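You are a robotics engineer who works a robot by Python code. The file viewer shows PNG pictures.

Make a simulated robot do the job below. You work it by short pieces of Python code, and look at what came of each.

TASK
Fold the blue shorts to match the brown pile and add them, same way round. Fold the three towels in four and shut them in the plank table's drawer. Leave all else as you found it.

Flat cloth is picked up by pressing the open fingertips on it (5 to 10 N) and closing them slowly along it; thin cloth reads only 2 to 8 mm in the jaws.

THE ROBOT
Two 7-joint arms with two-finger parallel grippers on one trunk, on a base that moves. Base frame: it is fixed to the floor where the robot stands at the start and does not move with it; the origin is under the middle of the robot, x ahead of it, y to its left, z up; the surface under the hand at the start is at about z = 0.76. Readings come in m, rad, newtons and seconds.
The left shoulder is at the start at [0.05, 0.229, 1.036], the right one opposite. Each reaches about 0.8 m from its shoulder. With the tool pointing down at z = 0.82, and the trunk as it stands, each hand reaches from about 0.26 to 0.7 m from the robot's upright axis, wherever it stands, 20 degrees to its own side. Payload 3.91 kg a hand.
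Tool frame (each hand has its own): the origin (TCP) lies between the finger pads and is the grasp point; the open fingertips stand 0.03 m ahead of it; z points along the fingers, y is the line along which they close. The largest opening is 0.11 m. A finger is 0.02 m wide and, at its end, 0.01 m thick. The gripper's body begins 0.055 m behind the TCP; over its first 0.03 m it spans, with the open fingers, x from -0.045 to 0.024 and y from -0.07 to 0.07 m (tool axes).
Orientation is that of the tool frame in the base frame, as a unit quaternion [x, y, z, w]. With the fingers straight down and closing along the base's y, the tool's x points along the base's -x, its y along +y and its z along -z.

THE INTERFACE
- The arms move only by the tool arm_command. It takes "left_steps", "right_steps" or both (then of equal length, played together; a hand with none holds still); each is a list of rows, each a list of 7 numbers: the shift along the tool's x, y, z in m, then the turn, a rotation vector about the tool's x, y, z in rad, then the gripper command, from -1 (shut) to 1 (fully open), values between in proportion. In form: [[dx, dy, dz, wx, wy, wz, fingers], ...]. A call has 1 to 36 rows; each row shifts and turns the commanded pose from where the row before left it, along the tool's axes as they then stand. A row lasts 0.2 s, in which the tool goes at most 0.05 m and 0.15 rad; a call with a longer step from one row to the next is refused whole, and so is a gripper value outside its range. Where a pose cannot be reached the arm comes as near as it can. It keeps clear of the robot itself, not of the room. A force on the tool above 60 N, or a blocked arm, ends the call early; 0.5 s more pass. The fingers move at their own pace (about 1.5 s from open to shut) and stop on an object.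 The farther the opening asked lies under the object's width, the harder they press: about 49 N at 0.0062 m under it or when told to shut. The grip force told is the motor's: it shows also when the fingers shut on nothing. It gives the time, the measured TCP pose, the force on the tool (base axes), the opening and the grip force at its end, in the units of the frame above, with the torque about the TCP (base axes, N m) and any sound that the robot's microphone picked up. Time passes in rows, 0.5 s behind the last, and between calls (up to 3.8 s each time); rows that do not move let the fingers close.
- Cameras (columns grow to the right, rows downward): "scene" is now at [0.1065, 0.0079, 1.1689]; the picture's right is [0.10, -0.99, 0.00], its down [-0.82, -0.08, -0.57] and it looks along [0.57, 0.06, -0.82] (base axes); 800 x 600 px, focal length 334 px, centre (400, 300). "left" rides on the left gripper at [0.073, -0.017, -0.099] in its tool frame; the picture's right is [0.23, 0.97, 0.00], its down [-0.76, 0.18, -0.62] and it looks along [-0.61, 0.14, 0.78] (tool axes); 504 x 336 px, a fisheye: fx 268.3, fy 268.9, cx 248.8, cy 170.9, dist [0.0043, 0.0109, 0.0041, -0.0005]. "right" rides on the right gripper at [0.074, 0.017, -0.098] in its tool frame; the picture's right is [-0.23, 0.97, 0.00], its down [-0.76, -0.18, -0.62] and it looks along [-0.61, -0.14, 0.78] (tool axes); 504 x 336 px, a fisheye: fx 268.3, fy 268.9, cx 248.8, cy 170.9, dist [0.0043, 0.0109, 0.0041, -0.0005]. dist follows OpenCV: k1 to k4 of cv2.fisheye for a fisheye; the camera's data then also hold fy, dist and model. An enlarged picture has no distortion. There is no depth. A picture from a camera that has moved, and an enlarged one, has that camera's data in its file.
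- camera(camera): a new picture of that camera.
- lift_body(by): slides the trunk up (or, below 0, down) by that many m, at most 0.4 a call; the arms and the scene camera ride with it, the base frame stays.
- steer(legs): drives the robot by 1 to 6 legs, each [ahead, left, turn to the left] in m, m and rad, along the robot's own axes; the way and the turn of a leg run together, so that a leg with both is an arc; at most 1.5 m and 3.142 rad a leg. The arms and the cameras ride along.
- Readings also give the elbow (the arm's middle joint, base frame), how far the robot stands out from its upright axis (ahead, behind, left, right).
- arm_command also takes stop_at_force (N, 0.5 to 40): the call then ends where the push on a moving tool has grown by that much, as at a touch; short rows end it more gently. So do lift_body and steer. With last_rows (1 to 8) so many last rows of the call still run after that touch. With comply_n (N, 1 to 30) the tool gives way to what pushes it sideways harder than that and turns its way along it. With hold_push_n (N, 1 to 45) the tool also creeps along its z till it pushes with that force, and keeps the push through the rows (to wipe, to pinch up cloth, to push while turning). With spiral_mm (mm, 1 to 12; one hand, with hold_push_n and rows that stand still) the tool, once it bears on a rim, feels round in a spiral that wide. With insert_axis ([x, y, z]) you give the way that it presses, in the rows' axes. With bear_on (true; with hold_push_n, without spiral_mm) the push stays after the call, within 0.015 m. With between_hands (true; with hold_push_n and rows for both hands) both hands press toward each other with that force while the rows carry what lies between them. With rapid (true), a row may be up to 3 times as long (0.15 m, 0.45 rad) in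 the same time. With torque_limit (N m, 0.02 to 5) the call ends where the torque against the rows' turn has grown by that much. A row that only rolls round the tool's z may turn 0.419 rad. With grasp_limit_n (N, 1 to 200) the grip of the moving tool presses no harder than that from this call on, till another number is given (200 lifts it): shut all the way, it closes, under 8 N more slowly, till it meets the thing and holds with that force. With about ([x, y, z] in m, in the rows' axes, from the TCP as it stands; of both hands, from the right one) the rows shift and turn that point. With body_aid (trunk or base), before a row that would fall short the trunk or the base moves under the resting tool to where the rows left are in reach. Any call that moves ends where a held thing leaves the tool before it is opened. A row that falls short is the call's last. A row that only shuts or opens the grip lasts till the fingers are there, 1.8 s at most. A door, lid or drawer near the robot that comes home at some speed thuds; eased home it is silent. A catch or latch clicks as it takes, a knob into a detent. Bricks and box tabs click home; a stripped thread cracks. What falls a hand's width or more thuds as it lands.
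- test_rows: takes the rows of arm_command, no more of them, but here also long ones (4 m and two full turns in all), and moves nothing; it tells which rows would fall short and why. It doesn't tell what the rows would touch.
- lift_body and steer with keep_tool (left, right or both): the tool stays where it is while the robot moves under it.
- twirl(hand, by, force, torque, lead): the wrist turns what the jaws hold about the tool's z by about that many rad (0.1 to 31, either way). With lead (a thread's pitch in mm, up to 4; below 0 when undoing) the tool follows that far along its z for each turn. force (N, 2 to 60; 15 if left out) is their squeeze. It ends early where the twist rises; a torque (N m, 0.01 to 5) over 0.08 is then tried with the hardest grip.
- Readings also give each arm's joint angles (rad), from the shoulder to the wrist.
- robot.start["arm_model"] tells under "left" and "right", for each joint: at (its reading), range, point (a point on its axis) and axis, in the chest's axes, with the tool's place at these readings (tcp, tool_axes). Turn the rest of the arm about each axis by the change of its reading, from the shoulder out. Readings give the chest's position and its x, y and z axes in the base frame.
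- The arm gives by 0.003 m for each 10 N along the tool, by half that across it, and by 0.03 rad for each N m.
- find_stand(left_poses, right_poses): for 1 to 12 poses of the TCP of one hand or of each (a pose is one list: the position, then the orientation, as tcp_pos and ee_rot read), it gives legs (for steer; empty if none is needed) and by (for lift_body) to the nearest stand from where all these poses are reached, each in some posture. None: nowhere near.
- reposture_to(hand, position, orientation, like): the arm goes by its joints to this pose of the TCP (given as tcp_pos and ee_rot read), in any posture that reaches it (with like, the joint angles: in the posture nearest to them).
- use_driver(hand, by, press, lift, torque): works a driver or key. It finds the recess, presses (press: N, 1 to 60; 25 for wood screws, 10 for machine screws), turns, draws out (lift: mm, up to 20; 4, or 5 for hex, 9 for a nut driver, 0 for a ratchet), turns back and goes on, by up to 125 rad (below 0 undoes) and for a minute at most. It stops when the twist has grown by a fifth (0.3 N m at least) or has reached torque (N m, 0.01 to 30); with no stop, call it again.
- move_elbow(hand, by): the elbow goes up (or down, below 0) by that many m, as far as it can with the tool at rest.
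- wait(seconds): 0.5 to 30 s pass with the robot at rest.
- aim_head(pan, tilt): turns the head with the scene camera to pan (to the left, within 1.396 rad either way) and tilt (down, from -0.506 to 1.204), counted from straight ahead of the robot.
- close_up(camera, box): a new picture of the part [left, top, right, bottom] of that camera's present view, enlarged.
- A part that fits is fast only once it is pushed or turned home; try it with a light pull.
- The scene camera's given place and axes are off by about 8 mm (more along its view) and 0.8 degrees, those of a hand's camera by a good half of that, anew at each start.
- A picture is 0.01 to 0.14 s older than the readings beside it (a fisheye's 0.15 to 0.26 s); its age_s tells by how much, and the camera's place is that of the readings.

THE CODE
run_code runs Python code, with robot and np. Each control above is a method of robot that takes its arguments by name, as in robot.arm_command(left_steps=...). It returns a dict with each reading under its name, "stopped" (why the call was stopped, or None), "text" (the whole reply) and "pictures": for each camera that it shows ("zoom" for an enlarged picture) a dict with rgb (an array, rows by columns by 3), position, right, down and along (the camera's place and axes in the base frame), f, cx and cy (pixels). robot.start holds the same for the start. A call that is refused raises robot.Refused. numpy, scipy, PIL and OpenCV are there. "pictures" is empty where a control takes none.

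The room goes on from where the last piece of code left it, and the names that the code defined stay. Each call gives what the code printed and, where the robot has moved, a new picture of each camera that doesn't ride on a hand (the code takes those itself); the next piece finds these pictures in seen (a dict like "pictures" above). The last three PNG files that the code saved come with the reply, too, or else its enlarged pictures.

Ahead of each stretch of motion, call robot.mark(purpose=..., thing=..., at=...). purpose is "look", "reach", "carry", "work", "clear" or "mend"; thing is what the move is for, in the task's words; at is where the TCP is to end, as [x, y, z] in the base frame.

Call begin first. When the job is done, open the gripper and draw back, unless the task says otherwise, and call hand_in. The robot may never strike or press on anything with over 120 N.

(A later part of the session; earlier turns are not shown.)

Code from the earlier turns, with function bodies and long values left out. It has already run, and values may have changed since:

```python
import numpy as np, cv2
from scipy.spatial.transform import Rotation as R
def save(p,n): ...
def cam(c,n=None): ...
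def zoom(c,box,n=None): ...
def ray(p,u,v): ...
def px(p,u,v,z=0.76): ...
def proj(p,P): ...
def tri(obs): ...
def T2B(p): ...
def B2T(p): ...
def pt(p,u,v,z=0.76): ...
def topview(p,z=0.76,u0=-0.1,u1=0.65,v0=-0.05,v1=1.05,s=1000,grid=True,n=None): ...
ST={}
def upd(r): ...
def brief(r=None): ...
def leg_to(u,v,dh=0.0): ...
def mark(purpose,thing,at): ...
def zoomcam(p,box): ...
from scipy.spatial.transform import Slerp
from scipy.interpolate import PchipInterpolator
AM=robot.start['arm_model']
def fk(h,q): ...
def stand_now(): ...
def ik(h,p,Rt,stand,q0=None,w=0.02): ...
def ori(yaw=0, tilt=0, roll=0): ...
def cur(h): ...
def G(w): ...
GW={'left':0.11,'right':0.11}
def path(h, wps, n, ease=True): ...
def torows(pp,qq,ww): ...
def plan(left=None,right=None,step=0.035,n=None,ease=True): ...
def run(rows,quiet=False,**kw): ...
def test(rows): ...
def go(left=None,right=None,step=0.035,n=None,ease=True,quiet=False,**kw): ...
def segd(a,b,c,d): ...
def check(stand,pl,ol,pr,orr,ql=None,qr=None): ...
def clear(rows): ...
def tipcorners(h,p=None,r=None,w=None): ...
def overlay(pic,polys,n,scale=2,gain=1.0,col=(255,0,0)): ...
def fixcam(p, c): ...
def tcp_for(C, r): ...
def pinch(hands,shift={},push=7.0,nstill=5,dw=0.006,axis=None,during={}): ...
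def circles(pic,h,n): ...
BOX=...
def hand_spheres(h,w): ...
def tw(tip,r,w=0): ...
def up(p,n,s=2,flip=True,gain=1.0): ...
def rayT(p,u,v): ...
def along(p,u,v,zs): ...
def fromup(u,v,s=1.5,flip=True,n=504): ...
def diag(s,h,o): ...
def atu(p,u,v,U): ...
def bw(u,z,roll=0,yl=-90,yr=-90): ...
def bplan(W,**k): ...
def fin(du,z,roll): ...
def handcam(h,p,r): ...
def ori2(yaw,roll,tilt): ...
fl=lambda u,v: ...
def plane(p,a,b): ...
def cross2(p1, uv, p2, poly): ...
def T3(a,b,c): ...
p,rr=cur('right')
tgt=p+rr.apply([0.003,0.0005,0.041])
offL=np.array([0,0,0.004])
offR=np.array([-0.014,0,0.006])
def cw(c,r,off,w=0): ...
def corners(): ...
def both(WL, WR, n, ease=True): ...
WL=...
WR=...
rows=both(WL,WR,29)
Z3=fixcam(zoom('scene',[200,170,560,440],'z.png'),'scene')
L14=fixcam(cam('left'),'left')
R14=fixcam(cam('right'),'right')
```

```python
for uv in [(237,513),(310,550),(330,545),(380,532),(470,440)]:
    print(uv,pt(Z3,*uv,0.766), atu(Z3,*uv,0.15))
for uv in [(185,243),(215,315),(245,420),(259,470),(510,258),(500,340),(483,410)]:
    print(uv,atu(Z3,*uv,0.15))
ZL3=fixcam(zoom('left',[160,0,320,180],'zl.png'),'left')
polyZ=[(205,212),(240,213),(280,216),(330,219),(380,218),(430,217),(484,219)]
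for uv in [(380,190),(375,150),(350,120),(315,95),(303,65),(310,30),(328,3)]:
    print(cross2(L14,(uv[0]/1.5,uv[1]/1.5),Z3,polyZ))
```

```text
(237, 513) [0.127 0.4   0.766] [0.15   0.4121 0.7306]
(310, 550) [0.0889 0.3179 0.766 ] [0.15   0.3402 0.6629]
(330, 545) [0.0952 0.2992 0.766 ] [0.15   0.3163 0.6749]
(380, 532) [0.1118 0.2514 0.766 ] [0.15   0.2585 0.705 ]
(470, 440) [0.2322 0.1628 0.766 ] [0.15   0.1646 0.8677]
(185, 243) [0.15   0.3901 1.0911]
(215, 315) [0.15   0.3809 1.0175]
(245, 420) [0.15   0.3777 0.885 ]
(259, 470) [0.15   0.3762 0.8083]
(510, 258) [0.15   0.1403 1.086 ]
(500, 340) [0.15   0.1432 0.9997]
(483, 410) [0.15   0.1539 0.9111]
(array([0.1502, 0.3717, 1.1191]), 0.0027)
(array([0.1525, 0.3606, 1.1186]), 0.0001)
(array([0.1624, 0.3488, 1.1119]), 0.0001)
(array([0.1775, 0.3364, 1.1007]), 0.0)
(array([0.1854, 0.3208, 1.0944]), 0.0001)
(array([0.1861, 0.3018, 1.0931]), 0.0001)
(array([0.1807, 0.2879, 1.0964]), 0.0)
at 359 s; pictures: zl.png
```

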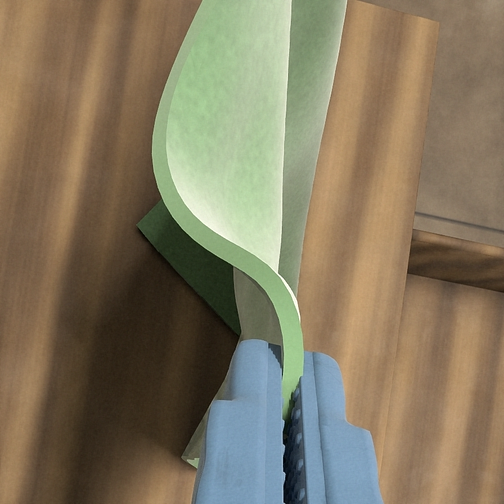

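```python
WL=[cw((0.14,0.40,1.215),ori(90,-42),offL)]
WR=[cw((0.14,0.122,1.215),ori(270,-6),offR)]
rows=both(WL,WR,6); clear(rows); t=test(rows)
if 'every row' in t:
    mark('work','green towel',WR[-1][0])
    r=run(rows); print(corners())
    Z3=fixcam(zoom('scene',[200,130,580,440],'z.png'),'scene')
    L14=fixcam(cam('left'),'left'); R14=fixcam(cam('right'),'right'); up(L14,'l.png',1.5,False); up(R14,'r.png',1.5,False)
```

```text
spacing [0.261 0.263 0.266 0.269 0.273 0.276 0.278]
max step 0.018192317999126593 0.00999287680113038
left {'shelf': (0.123, 0), 'lip': (0.115, 0)} lowest tip 1.110
right {'shelf': (0.144, 0), 'lip': (0.133, 0)} lowest tip 1.113
test 6 rows: every row is in reach
  >> ["left joints allow a turn about the tool's z of: [5.061, -1.222]", "right joints allow a turn about the tool's z of: [4.014, -2.269]"]
t 360.4 stopped None base [-0.4252  0.1677] -0.001 chest z 1.2724 out [0.62, 0.3, 0.5, 0.31]
  left [0.1387 0.4018 1.2184] z [ 0.   -0.67 -0.74] y [-1. -0. -0.] w 0.0025 g 49.1 F [ 0.1  0.6 -0.4] elb [-0.15  0.61  1.33]
  right [0.1397 0.1338 1.2225] z [ 0.    0.11 -0.99] y [ 1. -0.  0.] w 0.0027 g 49.0 F [-0.2 -0.1 -0.8] elb [-0.1  -0.07  1.41]
(array([0.1387, 0.3991, 1.2154]), array([0.1396, 0.1205, 1.215 ]))
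at 363 s; pictures: scene, z.png, l.png, r.png
```

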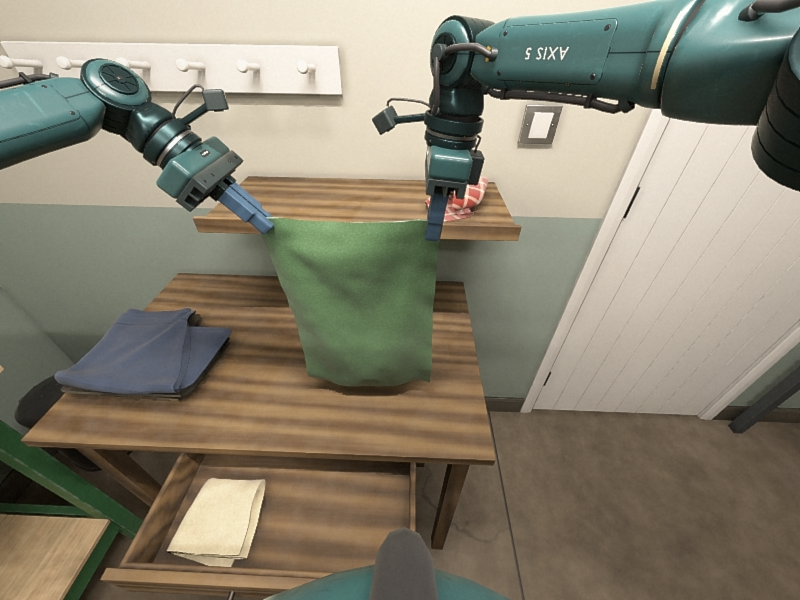

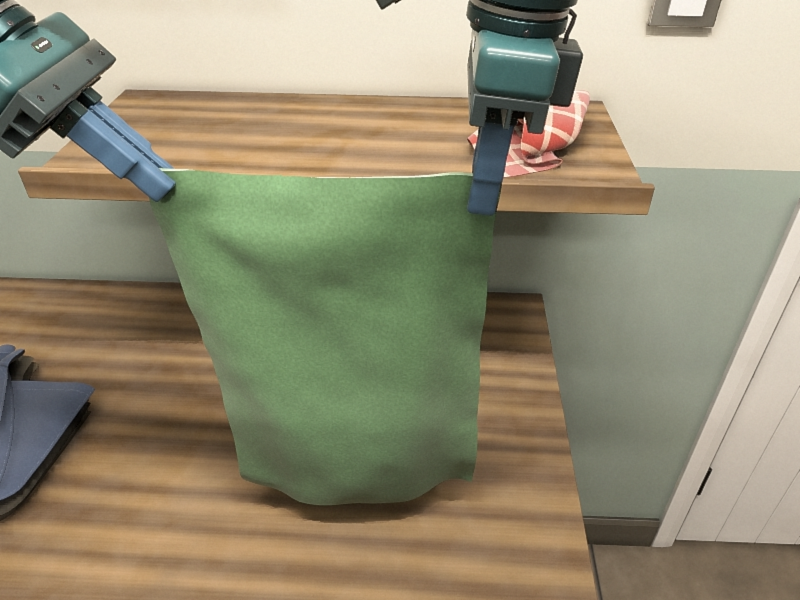

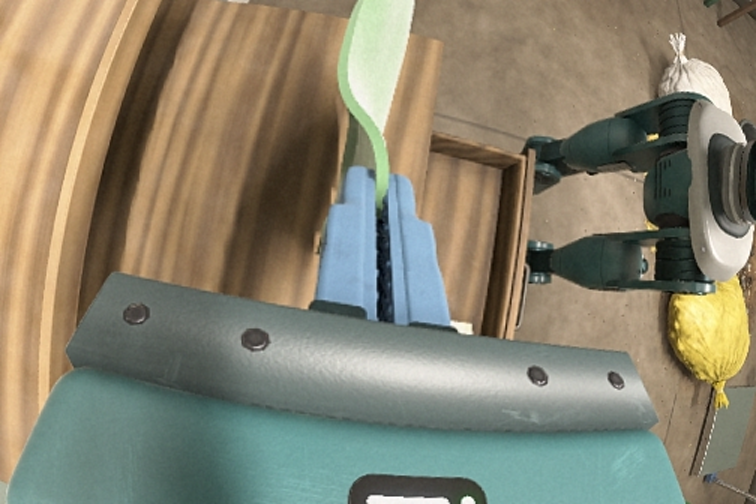

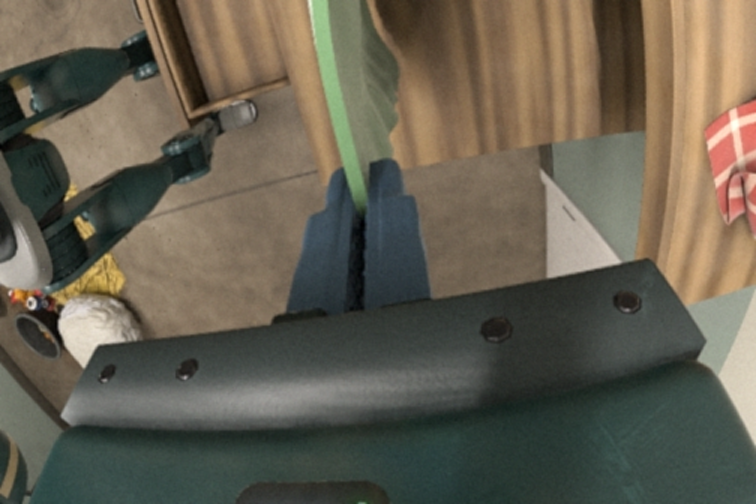

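```python
ZL3=fixcam(zoom('left',[180,60,280,190],'zl.png'),'left'); ZR3=fixcam(zoom('right',[200,0,320,130],'zr.png'),'right')
X,e=tri([(Z3,241,477),(L14,313/1.5,250/1.5)]); print(B2T(X),e)
X,e=tri([(Z3,473,479),(R14,390/1.5,137/1.5)]); print(B2T(X),e)
for U in (0.10,0.12,0.14,0.16,0.18): print(U,atu(Z3,241,477,U),atu(Z3,473,479,U),atu(Z3,350,503,U))
```

```text
[0.1594 0.391  0.8168] [0.006, 0.006]
[0.1268 0.0989 0.889 ] [0.0355, 0.0355]
0.1 [0.1    0.369  0.8915] [0.1    0.1336 0.9023] [0.1    0.2598 0.8543]
0.12 [0.12   0.3786 0.8649] [0.12   0.1315 0.8763] [0.12   0.264  0.8258]
0.14 [0.14   0.3883 0.8383] [0.14   0.1295 0.8502] [0.14   0.2683 0.7974]
0.16 [0.16   0.3979 0.8117] [0.16   0.1275 0.8242] [0.16   0.2725 0.769 ]
0.18 [0.18   0.4076 0.7851] [0.18   0.1255 0.7981] [0.18   0.2768 0.7405]
at 364 s; pictures: zl.png, zr.png
```

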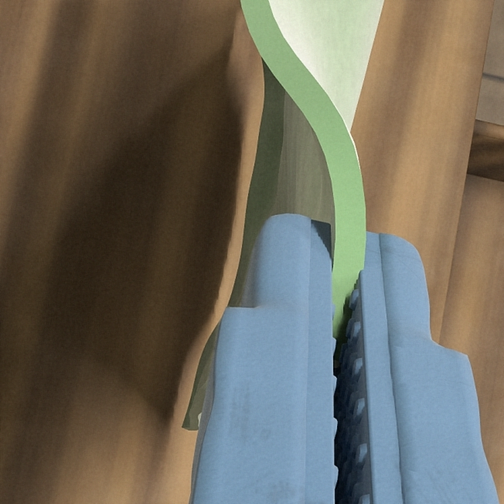

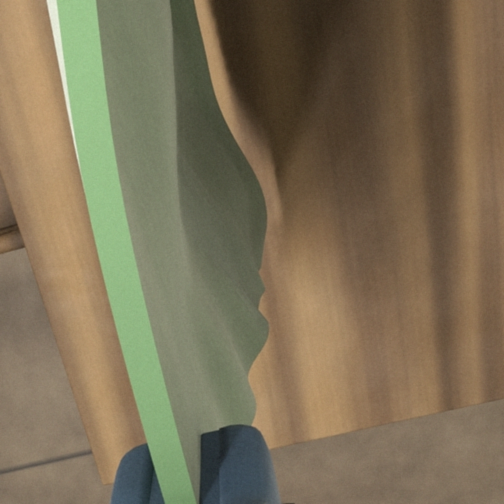

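```python
def pair(u,z,lean,vl=0.40,vr=0.121,tl=-43,tr=-6,du=0.0,w=0):
    return cw((u+du,vl,z),ori2(90,lean,tl),offL,w), cw((u-du,vr,z),ori2(270,-lean,tr),offR,w)
pts=[(0.075,1.20,2),(0.040,1.178,5),(0.046,1.152,8),(0.085,1.125,14),(0.145,1.075,22),(0.205,1.015,28),(0.25,0.968,30)]
W=[pair(*p) for p in pts]
rows=both([w[0] for w in W],[w[1] for w in W],30); clear(rows); t=test(rows)
```

```text
spacing [0.279 0.279 0.279 0.279 0.279 0.279 0.279 0.279 0.279 0.279 0.279 0.279
 0.279 0.279 0.279 0.279 0.279 0.279 0.279 0.279 0.279 0.279 0.279 0.279
 0.279 0.279 0.279 0.279 0.279 0.279 0.279]
max step 0.02285876453715922 0.039290852120896454
left {'shelf': (0.053, 29), 'lip': (0.053, 29)} lowest tip 0.941
right {'shelf': (0.052, 29), 'lip': (0.052, 29)} lowest tip 0.943
test 30 rows: every row is in reach
at 364 s; pictures: scene
```

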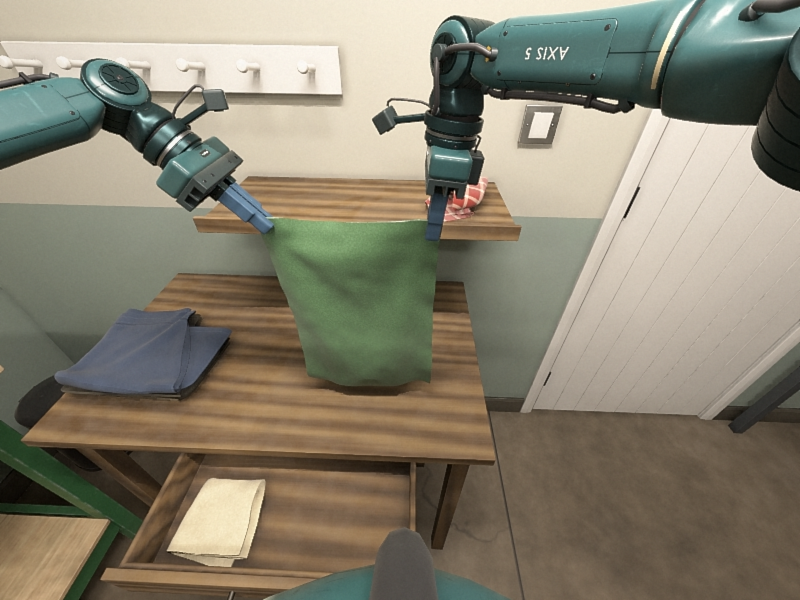

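```python
pts=[(0.070,1.20,1),(0.030,1.18,2),(0.048,1.158,5),(0.095,1.128,12),(0.15,1.078,21),(0.207,1.018,27),(0.25,0.970,30)]
W=[pair(*p) for p in pts]
rows=both([w[0] for w in W],[w[1] for w in W],30); clear(rows)
mark('work','green towel',W[-1][1][0])
r=run(rows); print(corners())
Z3=fixcam(zoom('scene',[230,260,530,470],'z.png'),'scene')
L14=fixcam(cam('left'),'left'); R14=fixcam(cam('right'),'right'); up(L14,'l.png',1.5,False); up(R14,'r.png',1.5,False)
```

```text
spacing [0.279 0.279 0.279 0.279 0.279 0.279 0.279 0.279 0.279 0.279 0.279 0.279
 0.279 0.279 0.279 0.279 0.279 0.279 0.279 0.279 0.279 0.279 0.279 0.279
 0.279 0.279 0.279 0.279 0.279 0.279 0.279]
max step 0.021875379400424645 0.04420220863600853
left {'shelf': (0.052, 29), 'lip': (0.052, 29)} lowest tip 0.943
right {'shelf': (0.051, 29), 'lip': (0.051, 29)} lowest tip 0.945
  >> ["left joints allow a turn about the tool's z of: [4.014, -2.094]", "right joints allow a turn about the tool's z of: [3.665, -2.269]"]
t 370.1 stopped None base [-0.4252  0.1678] -0.001 chest z 1.2723 out [0.71, 0.3, 0.42, 0.3]
  left [0.2486 0.4028 0.972 ] z [ 0.36 -0.68 -0.63] y [-0.87  0.   -0.5 ] w 0.0025 g 49.4 F [ 0.1  0.  -0.2] elb [-0.11  0.53  1.18]
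  right [0.246  0.1345 0.9757] z [ 0.49  0.11 -0.86] y [0.87 0.   0.5 ] w 0.0027 g 49.5 F [ 0.4 -0.9 -0.5] elb [-0.07 -0.05  1.26]
(array([0.25  , 0.4001, 0.9695]), array([0.2498, 0.1212, 0.9693]))
at 371 s; pictures: scene, z.png, l.png, r.png
```

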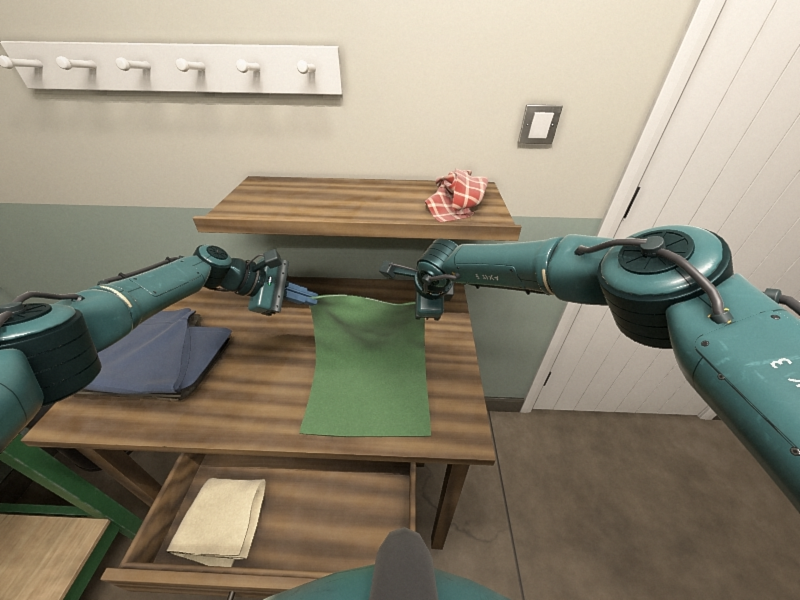

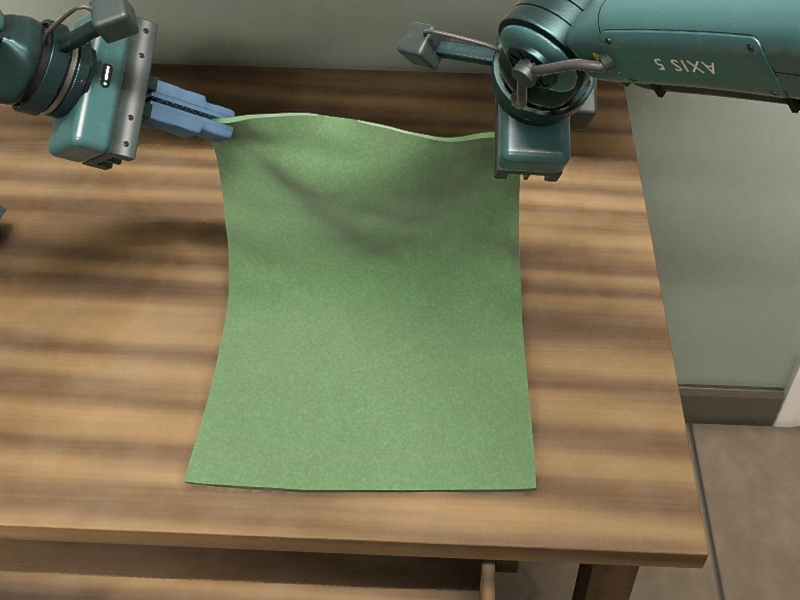

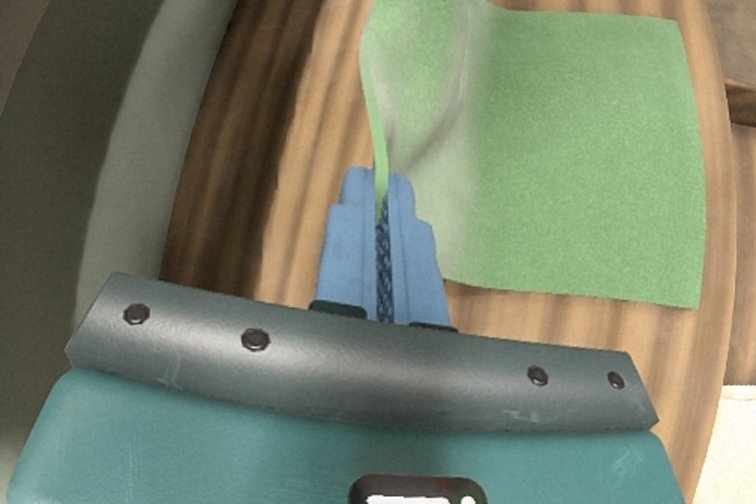

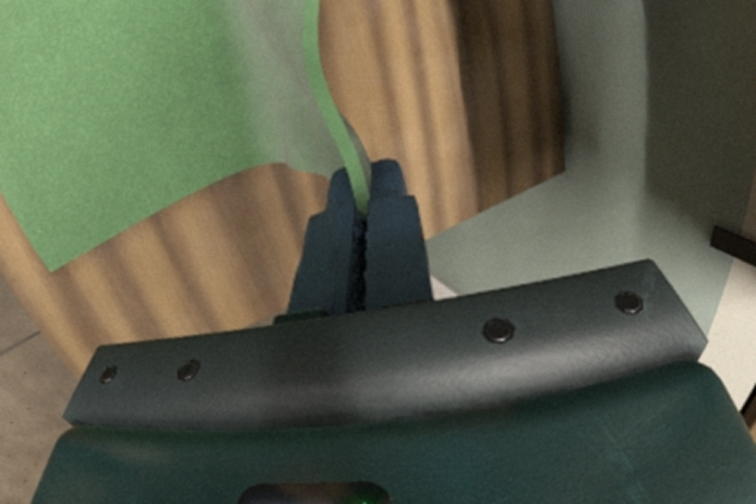

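```python
A=pt(Z3,187,482,0.767); B=pt(Z3,536,487,0.767); print(A,B,np.linalg.norm(A-B))
print(pt(L14,698/1.5,308/1.5,0.767),pt(L14,677/1.5,20/1.5,0.767),pt(R14,50/1.5,270/1.5,0.767))
print(pt(Z3,215,370,0.767),pt(Z3,527,370,0.767),pt(Z3,228,310,0.767),pt(Z3,522,310,0.767))
print('table edge',pt(Z3,200,533,0.763),pt(Z3,700,555,0.763))
```

```text
[0.0484 0.3932 0.767 ] [0.0564 0.1197 0.767 ] 0.2736567842166606
[0.0549 0.3946 0.767 ] [0.0629 0.126  0.767 ] [0.0572 0.1098 0.767 ]
[0.152  0.3968 0.767 ] [0.1643 0.1242 0.767 ] [0.2177 0.401  0.767 ] [0.2303 0.1273 0.767 ]
table edge [0.0107 0.3737 0.763 ] [ 0.0106 -0.0008  0.763 ]
at 371 s; pictures: none, as the robot has not moved
```

```python
pts=[(0.215,0.938,30,0.399,0.120,0.0),(0.155,0.885,33,0.398,0.118,-0.001),(0.10,0.838,37,0.397,0.117,-0.002),(0.062,0.802,40,0.396,0.116,-0.003)]
W=[pair(u,z,l,vl,vr,du=du) for u,z,l,vl,vr,du in pts]
rows=both([w[0] for w in W],[w[1] for w in W],18); clear(rows); t=test(rows)
if 'every row' in t:
    mark('work','green towel',W[-1][1][0])
    r=run(rows); print(corners())
    Z3=fixcam(zoom('scene',[240,320,500,480],'z.png'),'scene')
    L14=fixcam(cam('left'),'left'); R14=fixcam(cam('right'),'right'); up(L14,'l.png',1.5,False); up(R14,'r.png',1.5,False)
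```

```text
spacing [0.279 0.279 0.279 0.279 0.279 0.279 0.279 0.279 0.28  0.28  0.28  0.28
 0.28  0.28  0.28  0.28  0.28  0.28  0.28 ]
max step 0.023529602938499556 0.018961601750061837
left {'shelf': (0.056, 0), 'table': (0.024, 17), 'lip': (0.056, 0)} lowest tip 0.776
right {'shelf': (0.056, 0), 'table': (0.052, 17), 'lip': (0.056, 0), 'dright': (0.106, 17)} lowest tip 0.778
test 18 rows: every row is in reach
  >> ["left joints allow a turn about the tool's z of: [3.84, -2.618]", "right joints allow a turn about the tool's z of: [2.443, -3.84]"]
t 374.8 stopped None base [-0.4252  0.1677] -0.001 chest z 1.2731 out [0.51, 0.3, 0.52, 0.35]
  left [0.0573 0.3989 0.8045] z [ 0.47 -0.68 -0.56] y [-0.77 -0.   -0.64] w 0.0025 g 49.2 F [0.5 0.4 0.1] elb [-0.26  0.62  1.09]
  right [0.0606 0.1299 0.8073] z [ 0.64  0.1  -0.76] y [ 0.77 -0.    0.64] w 0.0027 g 49.4 F [ 1.8 -0.9 -0.3] elb [-0.09 -0.11  1.16]
(array([0.0592, 0.3962, 0.8023]), array([0.0653, 0.1166, 0.8016]))
at 375 s; pictures: scene, z.png, l.png, r.png
```

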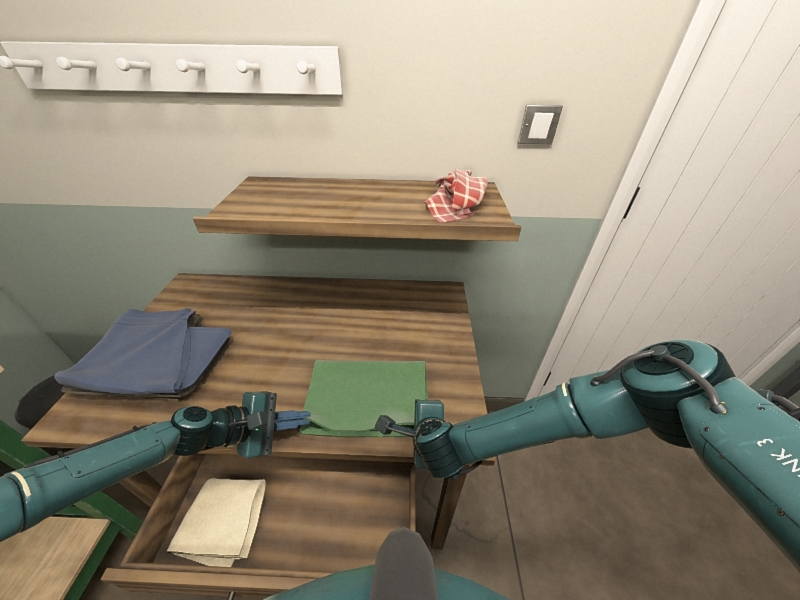

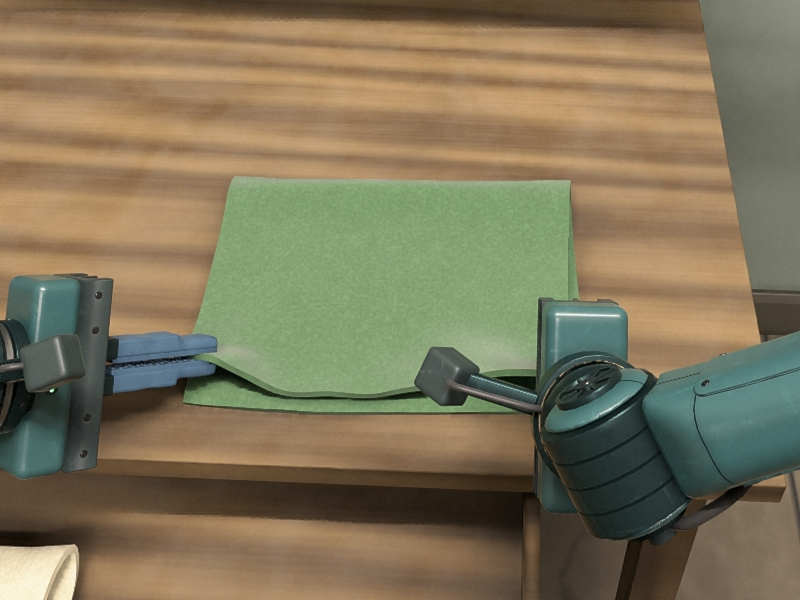

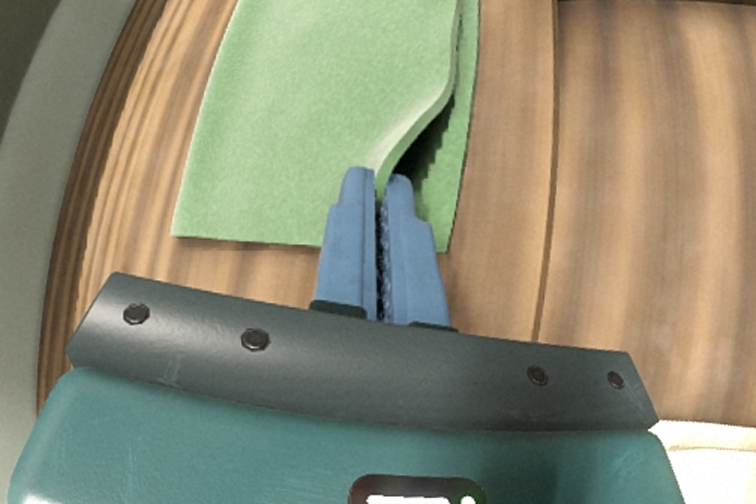

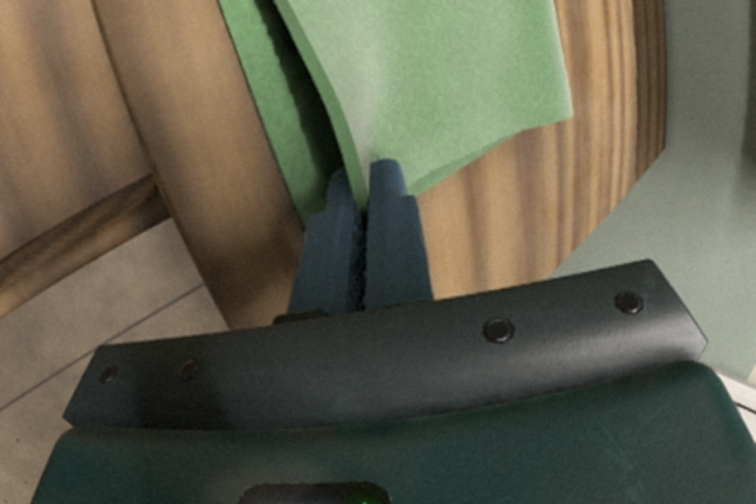

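```python
pl,rl=cur('left'); pr,rr=cur('right')
pl1=pl+[-0.009,0,0]; pr1=pr+[-0.012,-0.004,-0.001]
rows=both([(pl1,rl,0)],[(pr1,rr,0)],2,False); r=run(rows,quiet=True)
mark('clear','green towel',pr1+[-0.04,0,0.07])
fl=rl.apply([0,0,1]); fr=rr.apply([0,0,1])
WL=[(pl1+[0,0,0.003],rl,0.012),(pl1+[0,0,0.005],rl,0.022),(pl1-0.015*fl+[0,0,0.004],rl,0.026),(pl1-0.04*fl+[-0.003,0,0.004],rl,0.03),(pl1-0.07*fl+[0,0,0.03],rl,0.04)]
WR=[(pr1+[0,0,0.003],rr,0.012),(pr1+[0,0,0.005],rr,0.022),(pr1-0.015*fr+[0,0,0.004],rr,0.026),(pr1-0.04*fr+[-0.005,0,0.002],rr,0.03),(pr1-0.06*fr+[0,0,0.03],rr,0.04)]
rows=both(WL,WR,10,False); clear(rows); t=test(rows)
r=run(rows)
Z3=fixcam(zoom('scene',[240,320,500,480],'z.png'),'scene')
```

```text
spacing [0.28  0.282 0.284]
max step 0.006344288770224763 0.0
  >> ["left joints allow a turn about the tool's z of: [3.84, -2.618]", "right joints allow a turn about the tool's z of: [2.443, -3.84]"]
spacing [0.284 0.284 0.284 0.284 0.284 0.288 0.295 0.304 0.315 0.326 0.338]
max step 0.028494943512389237 0.0016747537572347013
left {'table': (0.028, 0)} lowest tip 0.774
right {'table': (0.058, 0), 'dright': (0.107, 0)} lowest tip 0.774
test 10 rows: every row is in reach
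  >> ["left joints allow a turn about the tool's z of: [4.014, -2.618]", "right joints allow a turn about the tool's z of: [2.618, -3.84]"]
t 378.4 stopped None base [-0.4252  0.1677] -0.001 chest z 1.2728 out [0.48, 0.3, 0.57, 0.36]
  left [0.0147 0.4468 0.8736] z [ 0.47 -0.68 -0.56] y [-0.77 -0.   -0.64] w 0.04 g 0.0 F [0.4 0.4 0.1] elb [-0.3   0.67  1.15]
  right [0.0094 0.1192 0.8821] z [ 0.64  0.11 -0.76] y [0.77 0.   0.64] w 0.0398 g 0.1 F [ 1.1 -1.  -0.8] elb [-0.08 -0.13  1.22]
at 378 s; pictures: scene, z.png
```

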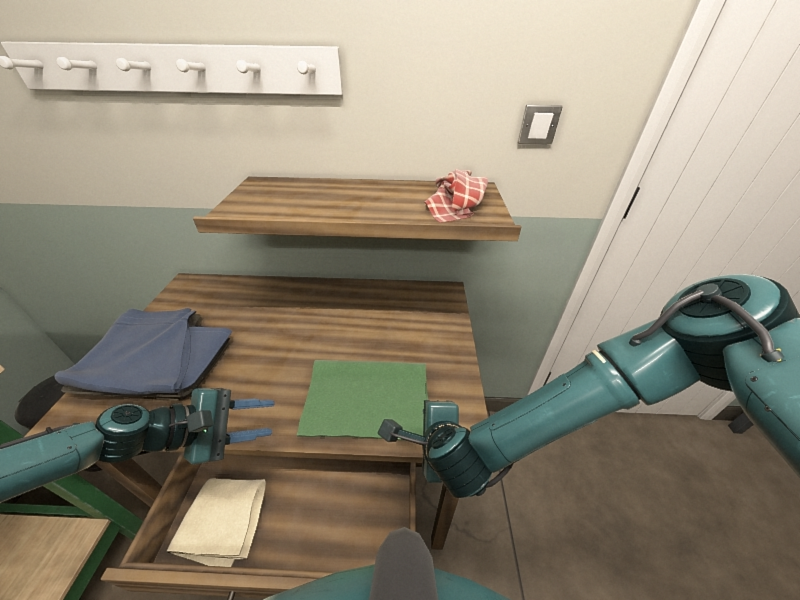

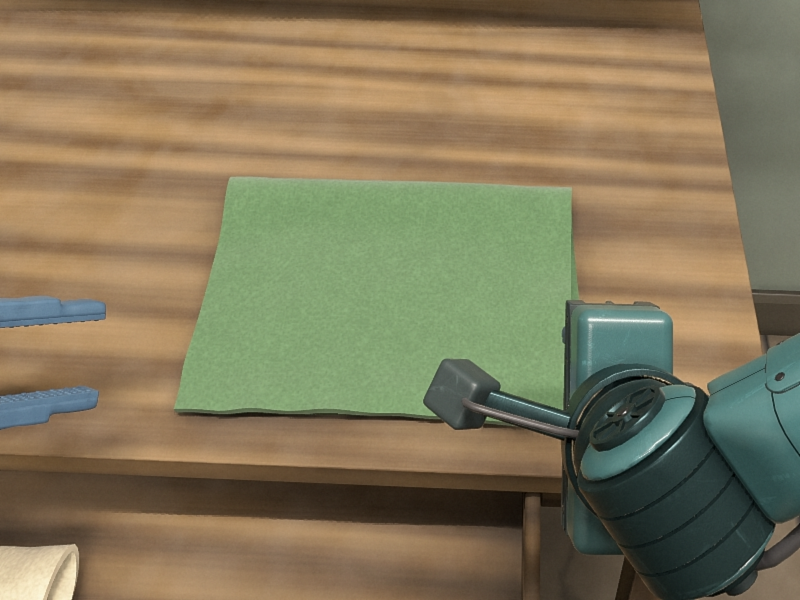

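```python
R15=fixcam(cam('right'),'right'); up(R15,'r.png',1.5,False)
for uv in [(231,178),(572,188),(175,409),(480,420)]: print(pt(Z3,*uv,0.772))
print(BOX)
print(stand_now(), ST['left_joint angles'], ST['right_joint angles']); print(np.array(AM['left']['range']),np.array(AM['right']['range']))
```

```text
[0.2405 0.4068 0.772 ]
[0.2429 0.1269 0.772 ]
[0.0409 0.3971 0.772 ]
[0.0422 0.1921 0.772 ]
{'shelf': ([0.31, -0.052, 1.079], [0.62, 0.625, 1.1]), 'table': ([0.005, -0.008, 0.728], [0.61, 0.967, 0.763]), 'wall': ([0.61, -2, 0], [1, 3, 3]), 'visehandle': ([-0.11, 0.92, 0.935], [0.067, 1.0, 0.965]), 'vise': ([-0.11, 0.97, 0.85], [0.065, 1.3, 1.012]), 'bench': ([-1.5, 0.995, 0.85], [0.11, 1.6, 0.9]), 'lip': ([0.31, -0.052, 1.079], [0.328, 0.625, 1.117]), 'pegs': ([0.51, 0.34, 1.29], [0.62, 1.1, 1.4]), 'drawerfront': ([-0.2, 0.13, 0.625], [-0.169, 0.67, 0.726]), 'dleft': ([-0.2, 0.646, 0.625], [0.02, 0.66, 0.709]), 'dright': ([-0.2, 0.138, 0.625], [0.02, 0.151, 0.709]), 'dfloor': ([-0.2, 0.138, 0.6], [0.02, 0.66, 0.636])}
(np.float64(-0.4258857452916561), np.float64(0.16994367289596454), np.float64(-0.0005296942070693311), np.float64(1.2728)) [0.454, 1.152, -1.115, 1.592, 2.475, -0.41, 0.614] [1.449, 0.264, -2.316, 1.871, -2.8, 1.107, 0.651]
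[[-1.1519  2.9671]
 [-0.4014  2.5656]
 [-2.5656  2.5656]
 [ 0.0349  2.5133]
 [-2.8623  2.8623]
 [-2.0071  2.0071]
 [-3.002   3.002 ]] [[-1.1519  2.9671]
 [-0.4014  2.5656]
 [-2.5656  2.5656]
 [ 0.0349  2.5133]
 [-2.8623  2.8623]
 [-2.0071  2.0071]
 [-3.002   3.002 ]]
at 378 s; pictures: r.png
```

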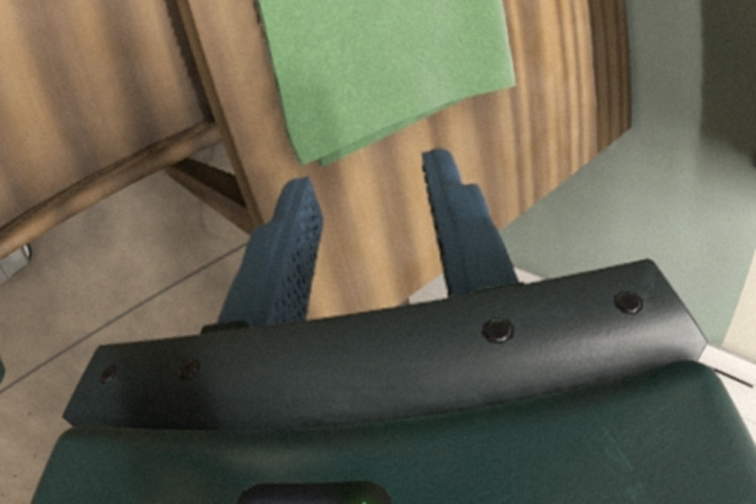

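```python
def seqcheck(stand,SL,SR,sub=6,ql=None,qr=None,verbose=True):
    res={}
    for h,S,q in(('left',SL,ql),('right',SR,qr)):
        q=np.array(ST[h+'_joint angles'] if q is None else q); out=[]
        for i,(p,o,*_) in enumerate(S):
            if i==0: q,e,er,pts=ik(h,p,o,stand,q)
            else:
                p0,o0=S[i-1][:2]; sl=Slerp([0,1],R.concatenate([o0,o]))
                for t in np.linspace(0,1,sub+1)[1:]: q,e,er,pts=ik(h,p0+(p-p0)*t,sl(t),stand,q)
            out.append((q,e,er,pts,p))
        res[h]=out
    for a,b in zip(res['left'],res['right']):
        S=[[x[3][1],x[3][3],x[3][5],np.array(x[4])] for x in (a,b)]
        d=min(segd(S[0][i],S[0][i+1],S[1][j],S[1][j+1]) for i in range(3) for j in range(3))
        ax=[np.hypot(*(x[3][5][:2]-np.array(stand[:2]))) for x in (a,b)]
        if verbose: print('L',a[0].round(2),'e%.3f/%.2f'%a[1:3],'elb',a[3][3].round(2),'| R',b[0].round(2),'e%.3f/%.2f'%b[1:3],'elb',b[3][3].round(2),'gap %.2f'%d,'wr %.2f %.2f'%tuple(ax))
    return res
def duo(c,ang,z,half=0.0565,lean=0,tl=18,tr=0,w=0):
    # centre c (u,v); ang = direction (deg) from right hand to left hand; lean>0: fingers toward the robot when ang=90
    d=np.array([np.cos(np.radians(ang)),np.sin(np.radians(ang)),0]); c=np.array([c[0],c[1],z])
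    return tw(c+half*d,ori2(ang-180,lean,tl),w), tw(c-half*d,ori2(ang,-lean,tr),w)
seq=[duo((0.1415,0.263),183,0.83),duo((0.1415,0.263),183,0.772),duo((0.1415,0.263),183,0.91),duo((0.06,0.29),135,0.91,tl=14,tr=6),duo((-0.03,0.32),90,0.89,tl=12,tr=10),duo((-0.03,0.32),90,0.765,tl=12,tr=10,lean=10),duo((-0.135,0.32),90,0.672,tl=12,tr=10,lean=15)]
print(seq[-1][0][1].apply([0,0,1]),seq[-1][1][1].apply([0,0,1]))
for hd,cz in((20,1.17),(28,1.17),(28,1.24)):
    st=(-0.425,0.168,np.radians(hd),cz); print(hd,cz)
    pl,rl=cur('left'); pr,rr=cur('right')
    seqcheck(st,[(pl,rl)]+[s[0] for s in seq],[(pr,rr)]+[s[1] for s in seq])
```

```text
[-0.2532 -0.2079 -0.9448] [-0.2549  0.1736 -0.9513]
20 1.17
L [ 0.82  0.79 -1.09  1.56  1.85 -0.78  1.24] e0.000/0.00 elb [-0.36  0.65  1.02] | R [ 1.7   0.73 -2.34  2.36 -2.7   1.36  0.71] e0.000/0.00 elb [-0.01 -0.13  1.19] gap 0.33 wr 0.54 0.32
L [ 0.96 -0.05 -1.16  1.29  0.62 -1.54  0.82] e0.000/0.00 elb [-0.2   0.46  1.  ] | R [ 1.56  0.07 -2.24  0.64 -1.02  1.18  0.77] e0.000/0.00 elb [-0.01  0.07  1.15] gap 0.12 wr 0.45 0.63
L [ 0.87 -0.07 -1.18  1.18  0.54 -1.41  0.79] e0.000/0.00 elb [-0.22  0.45  0.98] | R [ 1.39 -0.03 -2.24  0.4  -1.01  1.16  0.66] e0.000/0.00 elb [-0.02  0.1   1.1 ] gap 0.12 wr 0.45 0.63
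L [ 1.11 -0.04 -1.13  1.37  0.75 -1.68  0.87] e0.000/0.00 elb [-0.18  0.47  1.04] | R [ 1.73  0.11 -2.23  0.77 -0.98  1.27  0.81] e0.000/0.00 elb [-0.    0.06  1.21] gap 0.12 wr 0.45 0.63
L [ 1.08  0.3  -1.1   1.65  1.1  -1.65  0.03] e0.000/0.00 elb [-0.23  0.56  1.04] | R [ 1.89  0.34 -2.23  1.39 -1.03  1.08  1.93] e0.000/0.00 elb [-0.   -0.01  1.25] gap 0.12 wr 0.45 0.55
L [ 1.05  0.46 -1.09  1.7   1.28 -1.7  -0.82] e0.000/0.00 elb [-0.26  0.6   1.03] | R [ 2.19  0.13 -2.54  1.9  -0.88  0.51  2.97] e0.004/0.05 elb [-0.05  0.03  1.34] gap 0.12 wr 0.47 0.41
L [ 0.88  0.32 -1.13  1.34  1.17 -1.62 -1.03] e0.000/0.00 elb [-0.26  0.56  0.99] | R [ 1.77  0.15 -2.54  1.65 -0.99  0.48  2.91] e0.000/0.00 elb [-0.    0.04  1.22] gap 0.12 wr 0.50 0.44
L [ 0.62  0.45 -1.16  1.49  1.07 -1.52 -1.  ] e0.000/0.00 elb [-0.33  0.57  0.94] | R [ 1.48  0.07 -2.54  1.58 -1.08  0.38  2.97] e0.006/0.08 elb [-0.01  0.07  1.12] gap 0.12 wr 0.43 0.37
28 1.17
L [ 0.88  0.57 -1.11  1.41  1.81 -0.88  1.2 ] e0.000/0.00 elb [-0.37  0.63  1.  ] | R [ 1.66  0.94 -2.36  2.46 -2.78  1.44  0.72] e0.000/0.00 elb [ 0.01 -0.13  1.17] gap 0.33 wr 0.54 0.32
L [ 0.97 -0.23 -1.18  1.11  0.6  -1.48  0.72] e0.000/0.00 elb [-0.23  0.43  1.01] | R [ 1.65  0.33 -2.25  0.96 -1.09  1.09  0.92] e0.000/0.00 elb [0.03 0.05 1.18] gap 0.12 wr 0.45 0.63
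L [ 0.89 -0.26 -1.2   0.98  0.53 -1.35  0.68] e0.000/0.00 elb [-0.24  0.42  0.99] | R [ 1.51  0.28 -2.26  0.83 -1.09  1.03  0.87] e0.000/0.00 elb [0.03 0.07 1.14] gap 0.12 wr 0.45 0.63
L [ 1.12 -0.23 -1.15  1.2   0.73 -1.62  0.77] e0.000/0.00 elb [-0.21  0.44  1.05] | R [ 1.81  0.37 -2.24  1.05 -1.06  1.21  0.94] e0.000/0.00 elb [0.03 0.04 1.23] gap 0.12 wr 0.45 0.63
L [ 1.11  0.11 -1.12  1.5   1.07 -1.65 -0.08] e0.000/0.00 elb [-0.25  0.54  1.04] | R [ 1.93  0.56 -2.24  1.56 -1.13  1.07  2.04] e0.000/0.00 elb [ 0.03 -0.02  1.25] gap 0.12 wr 0.45 0.55
L [ 1.07  0.26 -1.11  1.55  1.24 -1.72 -0.92] e0.000/0.00 elb [-0.28  0.58  1.03] | R [ 2.17  0.37 -2.54  1.96 -0.97  0.6   2.97] e0.011/0.14 elb [-0.    0.02  1.32] gap 0.12 wr 0.47 0.43
L [ 0.92  0.12 -1.14  1.16  1.12 -1.65 -1.13] e0.000/0.00 elb [-0.27  0.53  0.99] | R [ 1.77  0.36 -2.54  1.74 -1.09  0.49  2.97] e0.004/0.04 elb [0.03 0.04 1.21] gap 0.12 wr 0.50 0.45
L [ 0.66  0.27 -1.18  1.34  1.01 -1.58 -1.1 ] e0.000/0.00 elb [-0.35  0.54  0.93] | R [ 1.46  0.24 -2.54  1.65 -1.1   0.34  2.97] e0.010/0.13 elb [0.02 0.08 1.12] gap 0.12 wr 0.43 0.38
28 1.24
L [ 0.8   0.49 -1.12  1.23  1.87 -0.84  0.98] e0.000/0.00 elb [-0.37  0.61  1.05] | R [ 1.6   0.71 -2.54  2.28 -2.83  1.37  0.96] e0.004/0.04 elb [ 0.03 -0.07  1.23] gap 0.33 wr 0.54 0.32
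L [ 0.87 -0.27 -1.19  0.95  0.51 -1.32  0.67] e0.000/0.00 elb [-0.24  0.41  1.06] | R [ 1.53  0.22 -2.43  0.79 -0.91  0.96  0.81] e0.000/0.00 elb [0.02 0.08 1.21] gap 0.12 wr 0.45 0.63
L [ 0.81 -0.33 -1.2   0.73  0.47 -1.14  0.62] e0.000/0.00 elb [-0.24  0.39  1.05] | R [ 1.34  0.13 -2.43  0.51 -0.85  0.96  0.69] e0.000/0.00 elb [0.   0.11 1.15] gap 0.12 wr 0.45 0.63
L [ 0.99 -0.23 -1.17  1.12  0.61 -1.5   0.72] e0.000/0.00 elb [-0.22  0.43  1.08] | R [ 1.73  0.29 -2.42  0.98 -0.92  1.04  0.88] e0.000/0.00 elb [0.03 0.06 1.27] gap 0.12 wr 0.45 0.63
L [ 0.97  0.11 -1.14  1.44  0.95 -1.54 -0.15] e0.000/0.00 elb [-0.27  0.53  1.07] | R [ 1.86  0.46 -2.42  1.5  -1.05  0.86  1.99] e0.000/0.00 elb [0.03 0.01 1.31] gap 0.12 wr 0.45 0.55
L [ 0.95  0.25 -1.13  1.47  1.11 -1.62 -1.  ] e0.000/0.00 elb [-0.29  0.56  1.07] | R [ 1.94  0.37 -2.54  1.86 -1.09  0.54  2.97] e0.014/0.17 elb [0.02 0.03 1.33] gap 0.12 wr 0.47 0.44
L [ 0.85  0.04 -1.16  0.94  1.04 -1.5  -1.26] e0.000/0.00 elb [-0.28  0.5   1.04] | R [ 1.57  0.31 -2.54  1.58 -1.17  0.42  2.97] e0.003/0.04 elb [0.03 0.05 1.22] gap 0.12 wr 0.50 0.45
L [ 0.6   0.17 -1.18  1.07  0.95 -1.42 -1.25] e0.000/0.00 elb [-0.34  0.51  0.99] | R [ 1.26  0.18 -2.54  1.43 -1.17  0.31  2.97] e0.007/0.09 elb [0.   0.08 1.13] gap 0.12 wr 0.43 0.37
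at 378 s; pictures: none, as the robot has not moved
```

```python
for hd,cz,tl,tr in((0,1.15,30,-12),(10,1.15,24,-6)):
    seq=[duo((0.1415,0.263),183,0.83,tl=tl,tr=tr),duo((0.1415,0.263),183,0.772,tl=tl,tr=tr),duo((0.1415,0.263),183,0.91,tl=tl,tr=tr),duo((0.06,0.29),135,0.91,tl=14,tr=6),duo((-0.03,0.32),90,0.89,tl=12,tr=10),duo((-0.03,0.32),90,0.765,tl=12,tr=10,lean=10),duo((-0.135,0.32),90,0.672,tl=12,tr=10,lean=15)]
    st=(-0.425,0.168,np.radians(hd),cz); print(hd,cz)
    seqcheck(st,[(pl,rl)]+[s[0] for s in seq],[(pr,rr)]+[s[1] for s in seq])
    print(' lower elbow')
    seqcheck(st,[s[0] for s in seq],[s[1] for s in seq],qr=[1.3,0,-1.6,0.8,-1.5,1.3,0.7],ql=[0.96,-0.05,-1.16,1.29,0.62,-1.54,0.82])
```

```text
0 1.15
L [ 0.61  1.39 -1.08  1.89  2.22 -0.45  1.09] e0.000/0.00 elb [-0.32  0.7   1.09] | R [ 1.79  0.32 -2.24  2.13 -2.5   1.14  0.59] e0.000/0.00 elb [-0.08 -0.14  1.2 ] gap 0.33 wr 0.54 0.32
L [ 0.84  0.46 -1.12  1.85  0.47 -1.59  1.15] e0.000/0.00 elb [-0.16  0.52  0.97] | R [ 1.38 -0.37 -1.64  0.34 -1.77  1.19  0.71] e0.011/0.05 elb [-0.1   0.07  1.1 ] gap 0.11 wr 0.41 0.57
L [ 0.74  0.44 -1.14  1.75  0.37 -1.46  1.15] e0.000/0.00 elb [-0.18  0.51  0.94] | R [ 1.26 -0.37 -1.57  0.31 -1.91  1.09  0.7 ] e0.018/0.08 elb [-0.11  0.07  1.06] gap 0.11 wr 0.41 0.56
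L [ 1.01  0.46 -1.08  1.93  0.64 -1.75  1.18] e0.000/0.00 elb [-0.13  0.52  1.01] | R [ 1.52 -0.37 -1.57  0.36 -1.74  1.34  0.7 ] e0.007/0.03 elb [-0.09  0.07  1.14] gap 0.11 wr 0.41 0.57
L [ 1.05  0.82 -1.03  2.02  1.25 -1.61  0.27] e0.000/0.00 elb [-0.18  0.61  1.05] | R [ 1.53 -0.13 -1.57  0.84 -1.51  1.53  1.75] e0.000/0.00 elb [-0.07 -0.    1.14] gap 0.12 wr 0.45 0.55
L [ 0.99  1.01 -1.03  2.06  1.45 -1.57 -0.62] e0.000/0.00 elb [-0.22  0.65  1.06] | R [ 1.08  0.03 -1.17  1.62 -2.05  1.76  2.97] e0.000/0.00 elb [-0.1  -0.05  1.01] gap 0.12 wr 0.47 0.40
L [ 0.78  0.86 -1.08  1.76  1.34 -1.49 -0.79] e0.000/0.00 elb [-0.22  0.62  1.  ] | R [ 0.89 -0.   -1.21  1.31 -2.09  1.59  2.75] e0.000/0.00 elb [-0.13 -0.04  0.96] gap 0.12 wr 0.50 0.44
L [ 0.49  0.92 -1.13  1.84  1.2  -1.31 -0.76] e0.000/0.00 elb [-0.27  0.63  0.97] | R [ 0.6   0.03 -1.27  1.4  -2.26  1.5   2.79] e0.000/0.00 elb [-0.2  -0.05  0.9 ] gap 0.12 wr 0.43 0.35
 lower elbow
L [ 0.86  0.47 -1.14  1.85  0.49 -1.58  1.17] e0.000/0.00 elb [-0.15  0.52  0.97] | R [ 1.37 -0.37 -1.57  0.34 -1.84  1.21  0.7 ] e0.011/0.05 elb [-0.1   0.07  1.09] gap 0.11 wr 0.41 0.57
L [ 0.75  0.45 -1.16  1.75  0.38 -1.46  1.16] e0.000/0.00 elb [-0.17  0.52  0.95] | R [ 1.26 -0.37 -1.57  0.31 -1.91  1.09  0.7 ] e0.018/0.08 elb [-0.11  0.07  1.06] gap 0.11 wr 0.41 0.56
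L [ 1.03  0.47 -1.1   1.93  0.65 -1.74  1.19] e0.000/0.00 elb [-0.13  0.52  1.01] | R [ 1.52 -0.37 -1.57  0.36 -1.74  1.34  0.7 ] e0.007/0.03 elb [-0.09  0.07  1.14] gap 0.11 wr 0.41 0.57
L [ 1.07  0.83 -1.05  2.02  1.25 -1.59  0.27] e0.000/0.00 elb [-0.17  0.61  1.05] | R [ 1.53 -0.13 -1.57  0.84 -1.51  1.53  1.75] e0.000/0.00 elb [-0.07 -0.    1.14] gap 0.12 wr 0.45 0.55
L [ 1.01  1.02 -1.05  2.06  1.45 -1.55 -0.62] e0.000/0.00 elb [-0.22  0.65  1.06] | R [ 1.08  0.03 -1.17  1.62 -2.05  1.76  2.97] e0.000/0.00 elb [-0.1  -0.05  1.01] gap 0.12 wr 0.47 0.40
L [ 0.8   0.87 -1.1   1.76  1.35 -1.48 -0.79] e0.000/0.00 elb [-0.22  0.62  1.01] | R [ 0.89 -0.   -1.21  1.31 -2.09  1.59  2.75] e0.000/0.00 elb [-0.13 -0.04  0.96] gap 0.12 wr 0.50 0.44
L [ 0.51  0.92 -1.15  1.84  1.21 -1.3  -0.75] e0.000/0.00 elb [-0.27  0.63  0.98] | R [ 0.6   0.03 -1.27  1.4  -2.26  1.5   2.79] e0.000/0.00 elb [-0.2  -0.05  0.9 ] gap 0.12 wr 0.43 0.35
10 1.15
L [ 0.75  1.09 -1.07  1.76  1.95 -0.64  1.27] e0.000/0.00 elb [-0.35  0.68  1.04] | R [ 1.78  0.52 -2.28  2.26 -2.56  1.25  0.65] e0.000/0.00 elb [-0.04 -0.14  1.2 ] gap 0.33 wr 0.54 0.32
L [ 0.92  0.21 -1.14  1.61  0.57 -1.59  1.  ] e0.000/0.00 elb [-0.18  0.49  0.97] | R [ 1.5  -0.24 -2.2   0.34 -1.08  1.23  0.67] e0.000/0.00 elb [-0.06  0.09  1.12] gap 0.11 wr 0.43 0.61
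L [ 0.82  0.2  -1.16  1.51  0.47 -1.47  0.97] e0.000/0.00 elb [-0.2   0.49  0.95] | R [ 1.33 -0.31 -2.2   0.13 -1.1   1.16  0.58] e0.005/0.02 elb [-0.08  0.11  1.07] gap 0.10 wr 0.43 0.60
L [ 1.08  0.21 -1.1   1.67  0.71 -1.73  1.03] e0.000/0.00 elb [-0.15  0.5   1.01] | R [ 1.55 -0.35 -2.2   0.06 -1.    1.45  0.53] e0.006/0.03 elb [-0.08  0.12  1.13] gap 0.08 wr 0.43 0.62
L [ 1.09  0.55 -1.06  1.85  1.19 -1.66  0.16] e0.000/0.00 elb [-0.2   0.59  1.03] | R [ 1.54 -0.36 -2.18  0.06 -0.87  1.72  1.37] e0.041/0.19 elb [-0.08  0.12  1.13] gap 0.12 wr 0.45 0.62
L [ 1.04  0.73 -1.05  1.9   1.38 -1.67 -0.7 ] e0.000/0.00 elb [-0.24  0.63  1.04] | R [ 2.16  0.01 -2.38  1.79 -0.91  0.61  2.97] e0.000/0.00 elb [-0.08  0.01  1.31] gap 0.12 wr 0.47 0.40
L [ 0.85  0.59 -1.1   1.58  1.26 -1.6  -0.88] e0.000/0.00 elb [-0.24  0.59  0.98] | R [ 1.77 -0.02 -2.44  1.51 -0.86  0.61  2.76] e0.000/0.00 elb [-0.04  0.02  1.2 ] gap 0.12 wr 0.50 0.44
L [ 0.57  0.69 -1.14  1.7   1.15 -1.46 -0.86] e0.000/0.00 elb [-0.31  0.61  0.94] | R [ 1.55 -0.13 -2.54  1.54 -1.03  0.41  2.97] e0.001/0.02 elb [-0.04  0.06  1.13] gap 0.12 wr 0.43 0.35
 lower elbow
L [ 0.93  0.22 -1.14  1.61  0.57 -1.59  1.  ] e0.000/0.00 elb [-0.18  0.49  0.97] | R [ 1.4  -0.2  -1.6   0.34 -1.7   1.33  0.69] e0.000/0.00 elb [-0.06  0.08  1.1 ] gap 0.11 wr 0.43 0.61
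L [ 0.83  0.2  -1.16  1.51  0.48 -1.46  0.98] e0.000/0.00 elb [-0.19  0.49  0.95] | R [ 1.29 -0.3  -1.6   0.13 -1.72  1.2   0.59] e0.005/0.02 elb [-0.08  0.11  1.07] gap 0.10 wr 0.43 0.60
L [ 1.09  0.22 -1.11  1.67  0.72 -1.73  1.04] e0.000/0.00 elb [-0.15  0.5   1.01] | R [ 1.54 -0.12 -1.59  0.52 -1.65  1.46  0.77] e0.000/0.00 elb [-0.05  0.06  1.14] gap 0.12 wr 0.43 0.61
L [ 1.1   0.56 -1.07  1.85  1.19 -1.65  0.17] e0.000/0.00 elb [-0.2   0.59  1.03] | R [ 1.54  0.18 -1.59  1.15 -1.49  1.5   1.92] e0.000/0.00 elb [-0.03 -0.03  1.14] gap 0.12 wr 0.45 0.55
L [ 1.05  0.73 -1.06  1.9   1.38 -1.66 -0.69] e0.000/0.00 elb [-0.24  0.63  1.04] | R [ 0.86  0.12 -0.91  1.79 -2.24  1.96  2.97] e0.000/0.00 elb [-0.09 -0.03  0.96] gap 0.12 wr 0.47 0.40
L [ 0.86  0.6  -1.11  1.58  1.27 -1.59 -0.88] e0.000/0.00 elb [-0.24  0.6   0.98] | R [ 0.69  0.13 -0.94  1.51 -2.28  1.73  2.77] e0.000/0.00 elb [-0.13 -0.04  0.92] gap 0.12 wr 0.50 0.44
L [ 0.58  0.69 -1.15  1.7   1.15 -1.45 -0.85] e0.000/0.00 elb [-0.31  0.61  0.95] | R [ 0.4   0.12 -0.99  1.56 -2.44  1.61  2.78] e0.000/0.00 elb [-0.2  -0.05  0.87] gap 0.12 wr 0.43 0.35
at 378 s; pictures: none, as the robot has not moved
```

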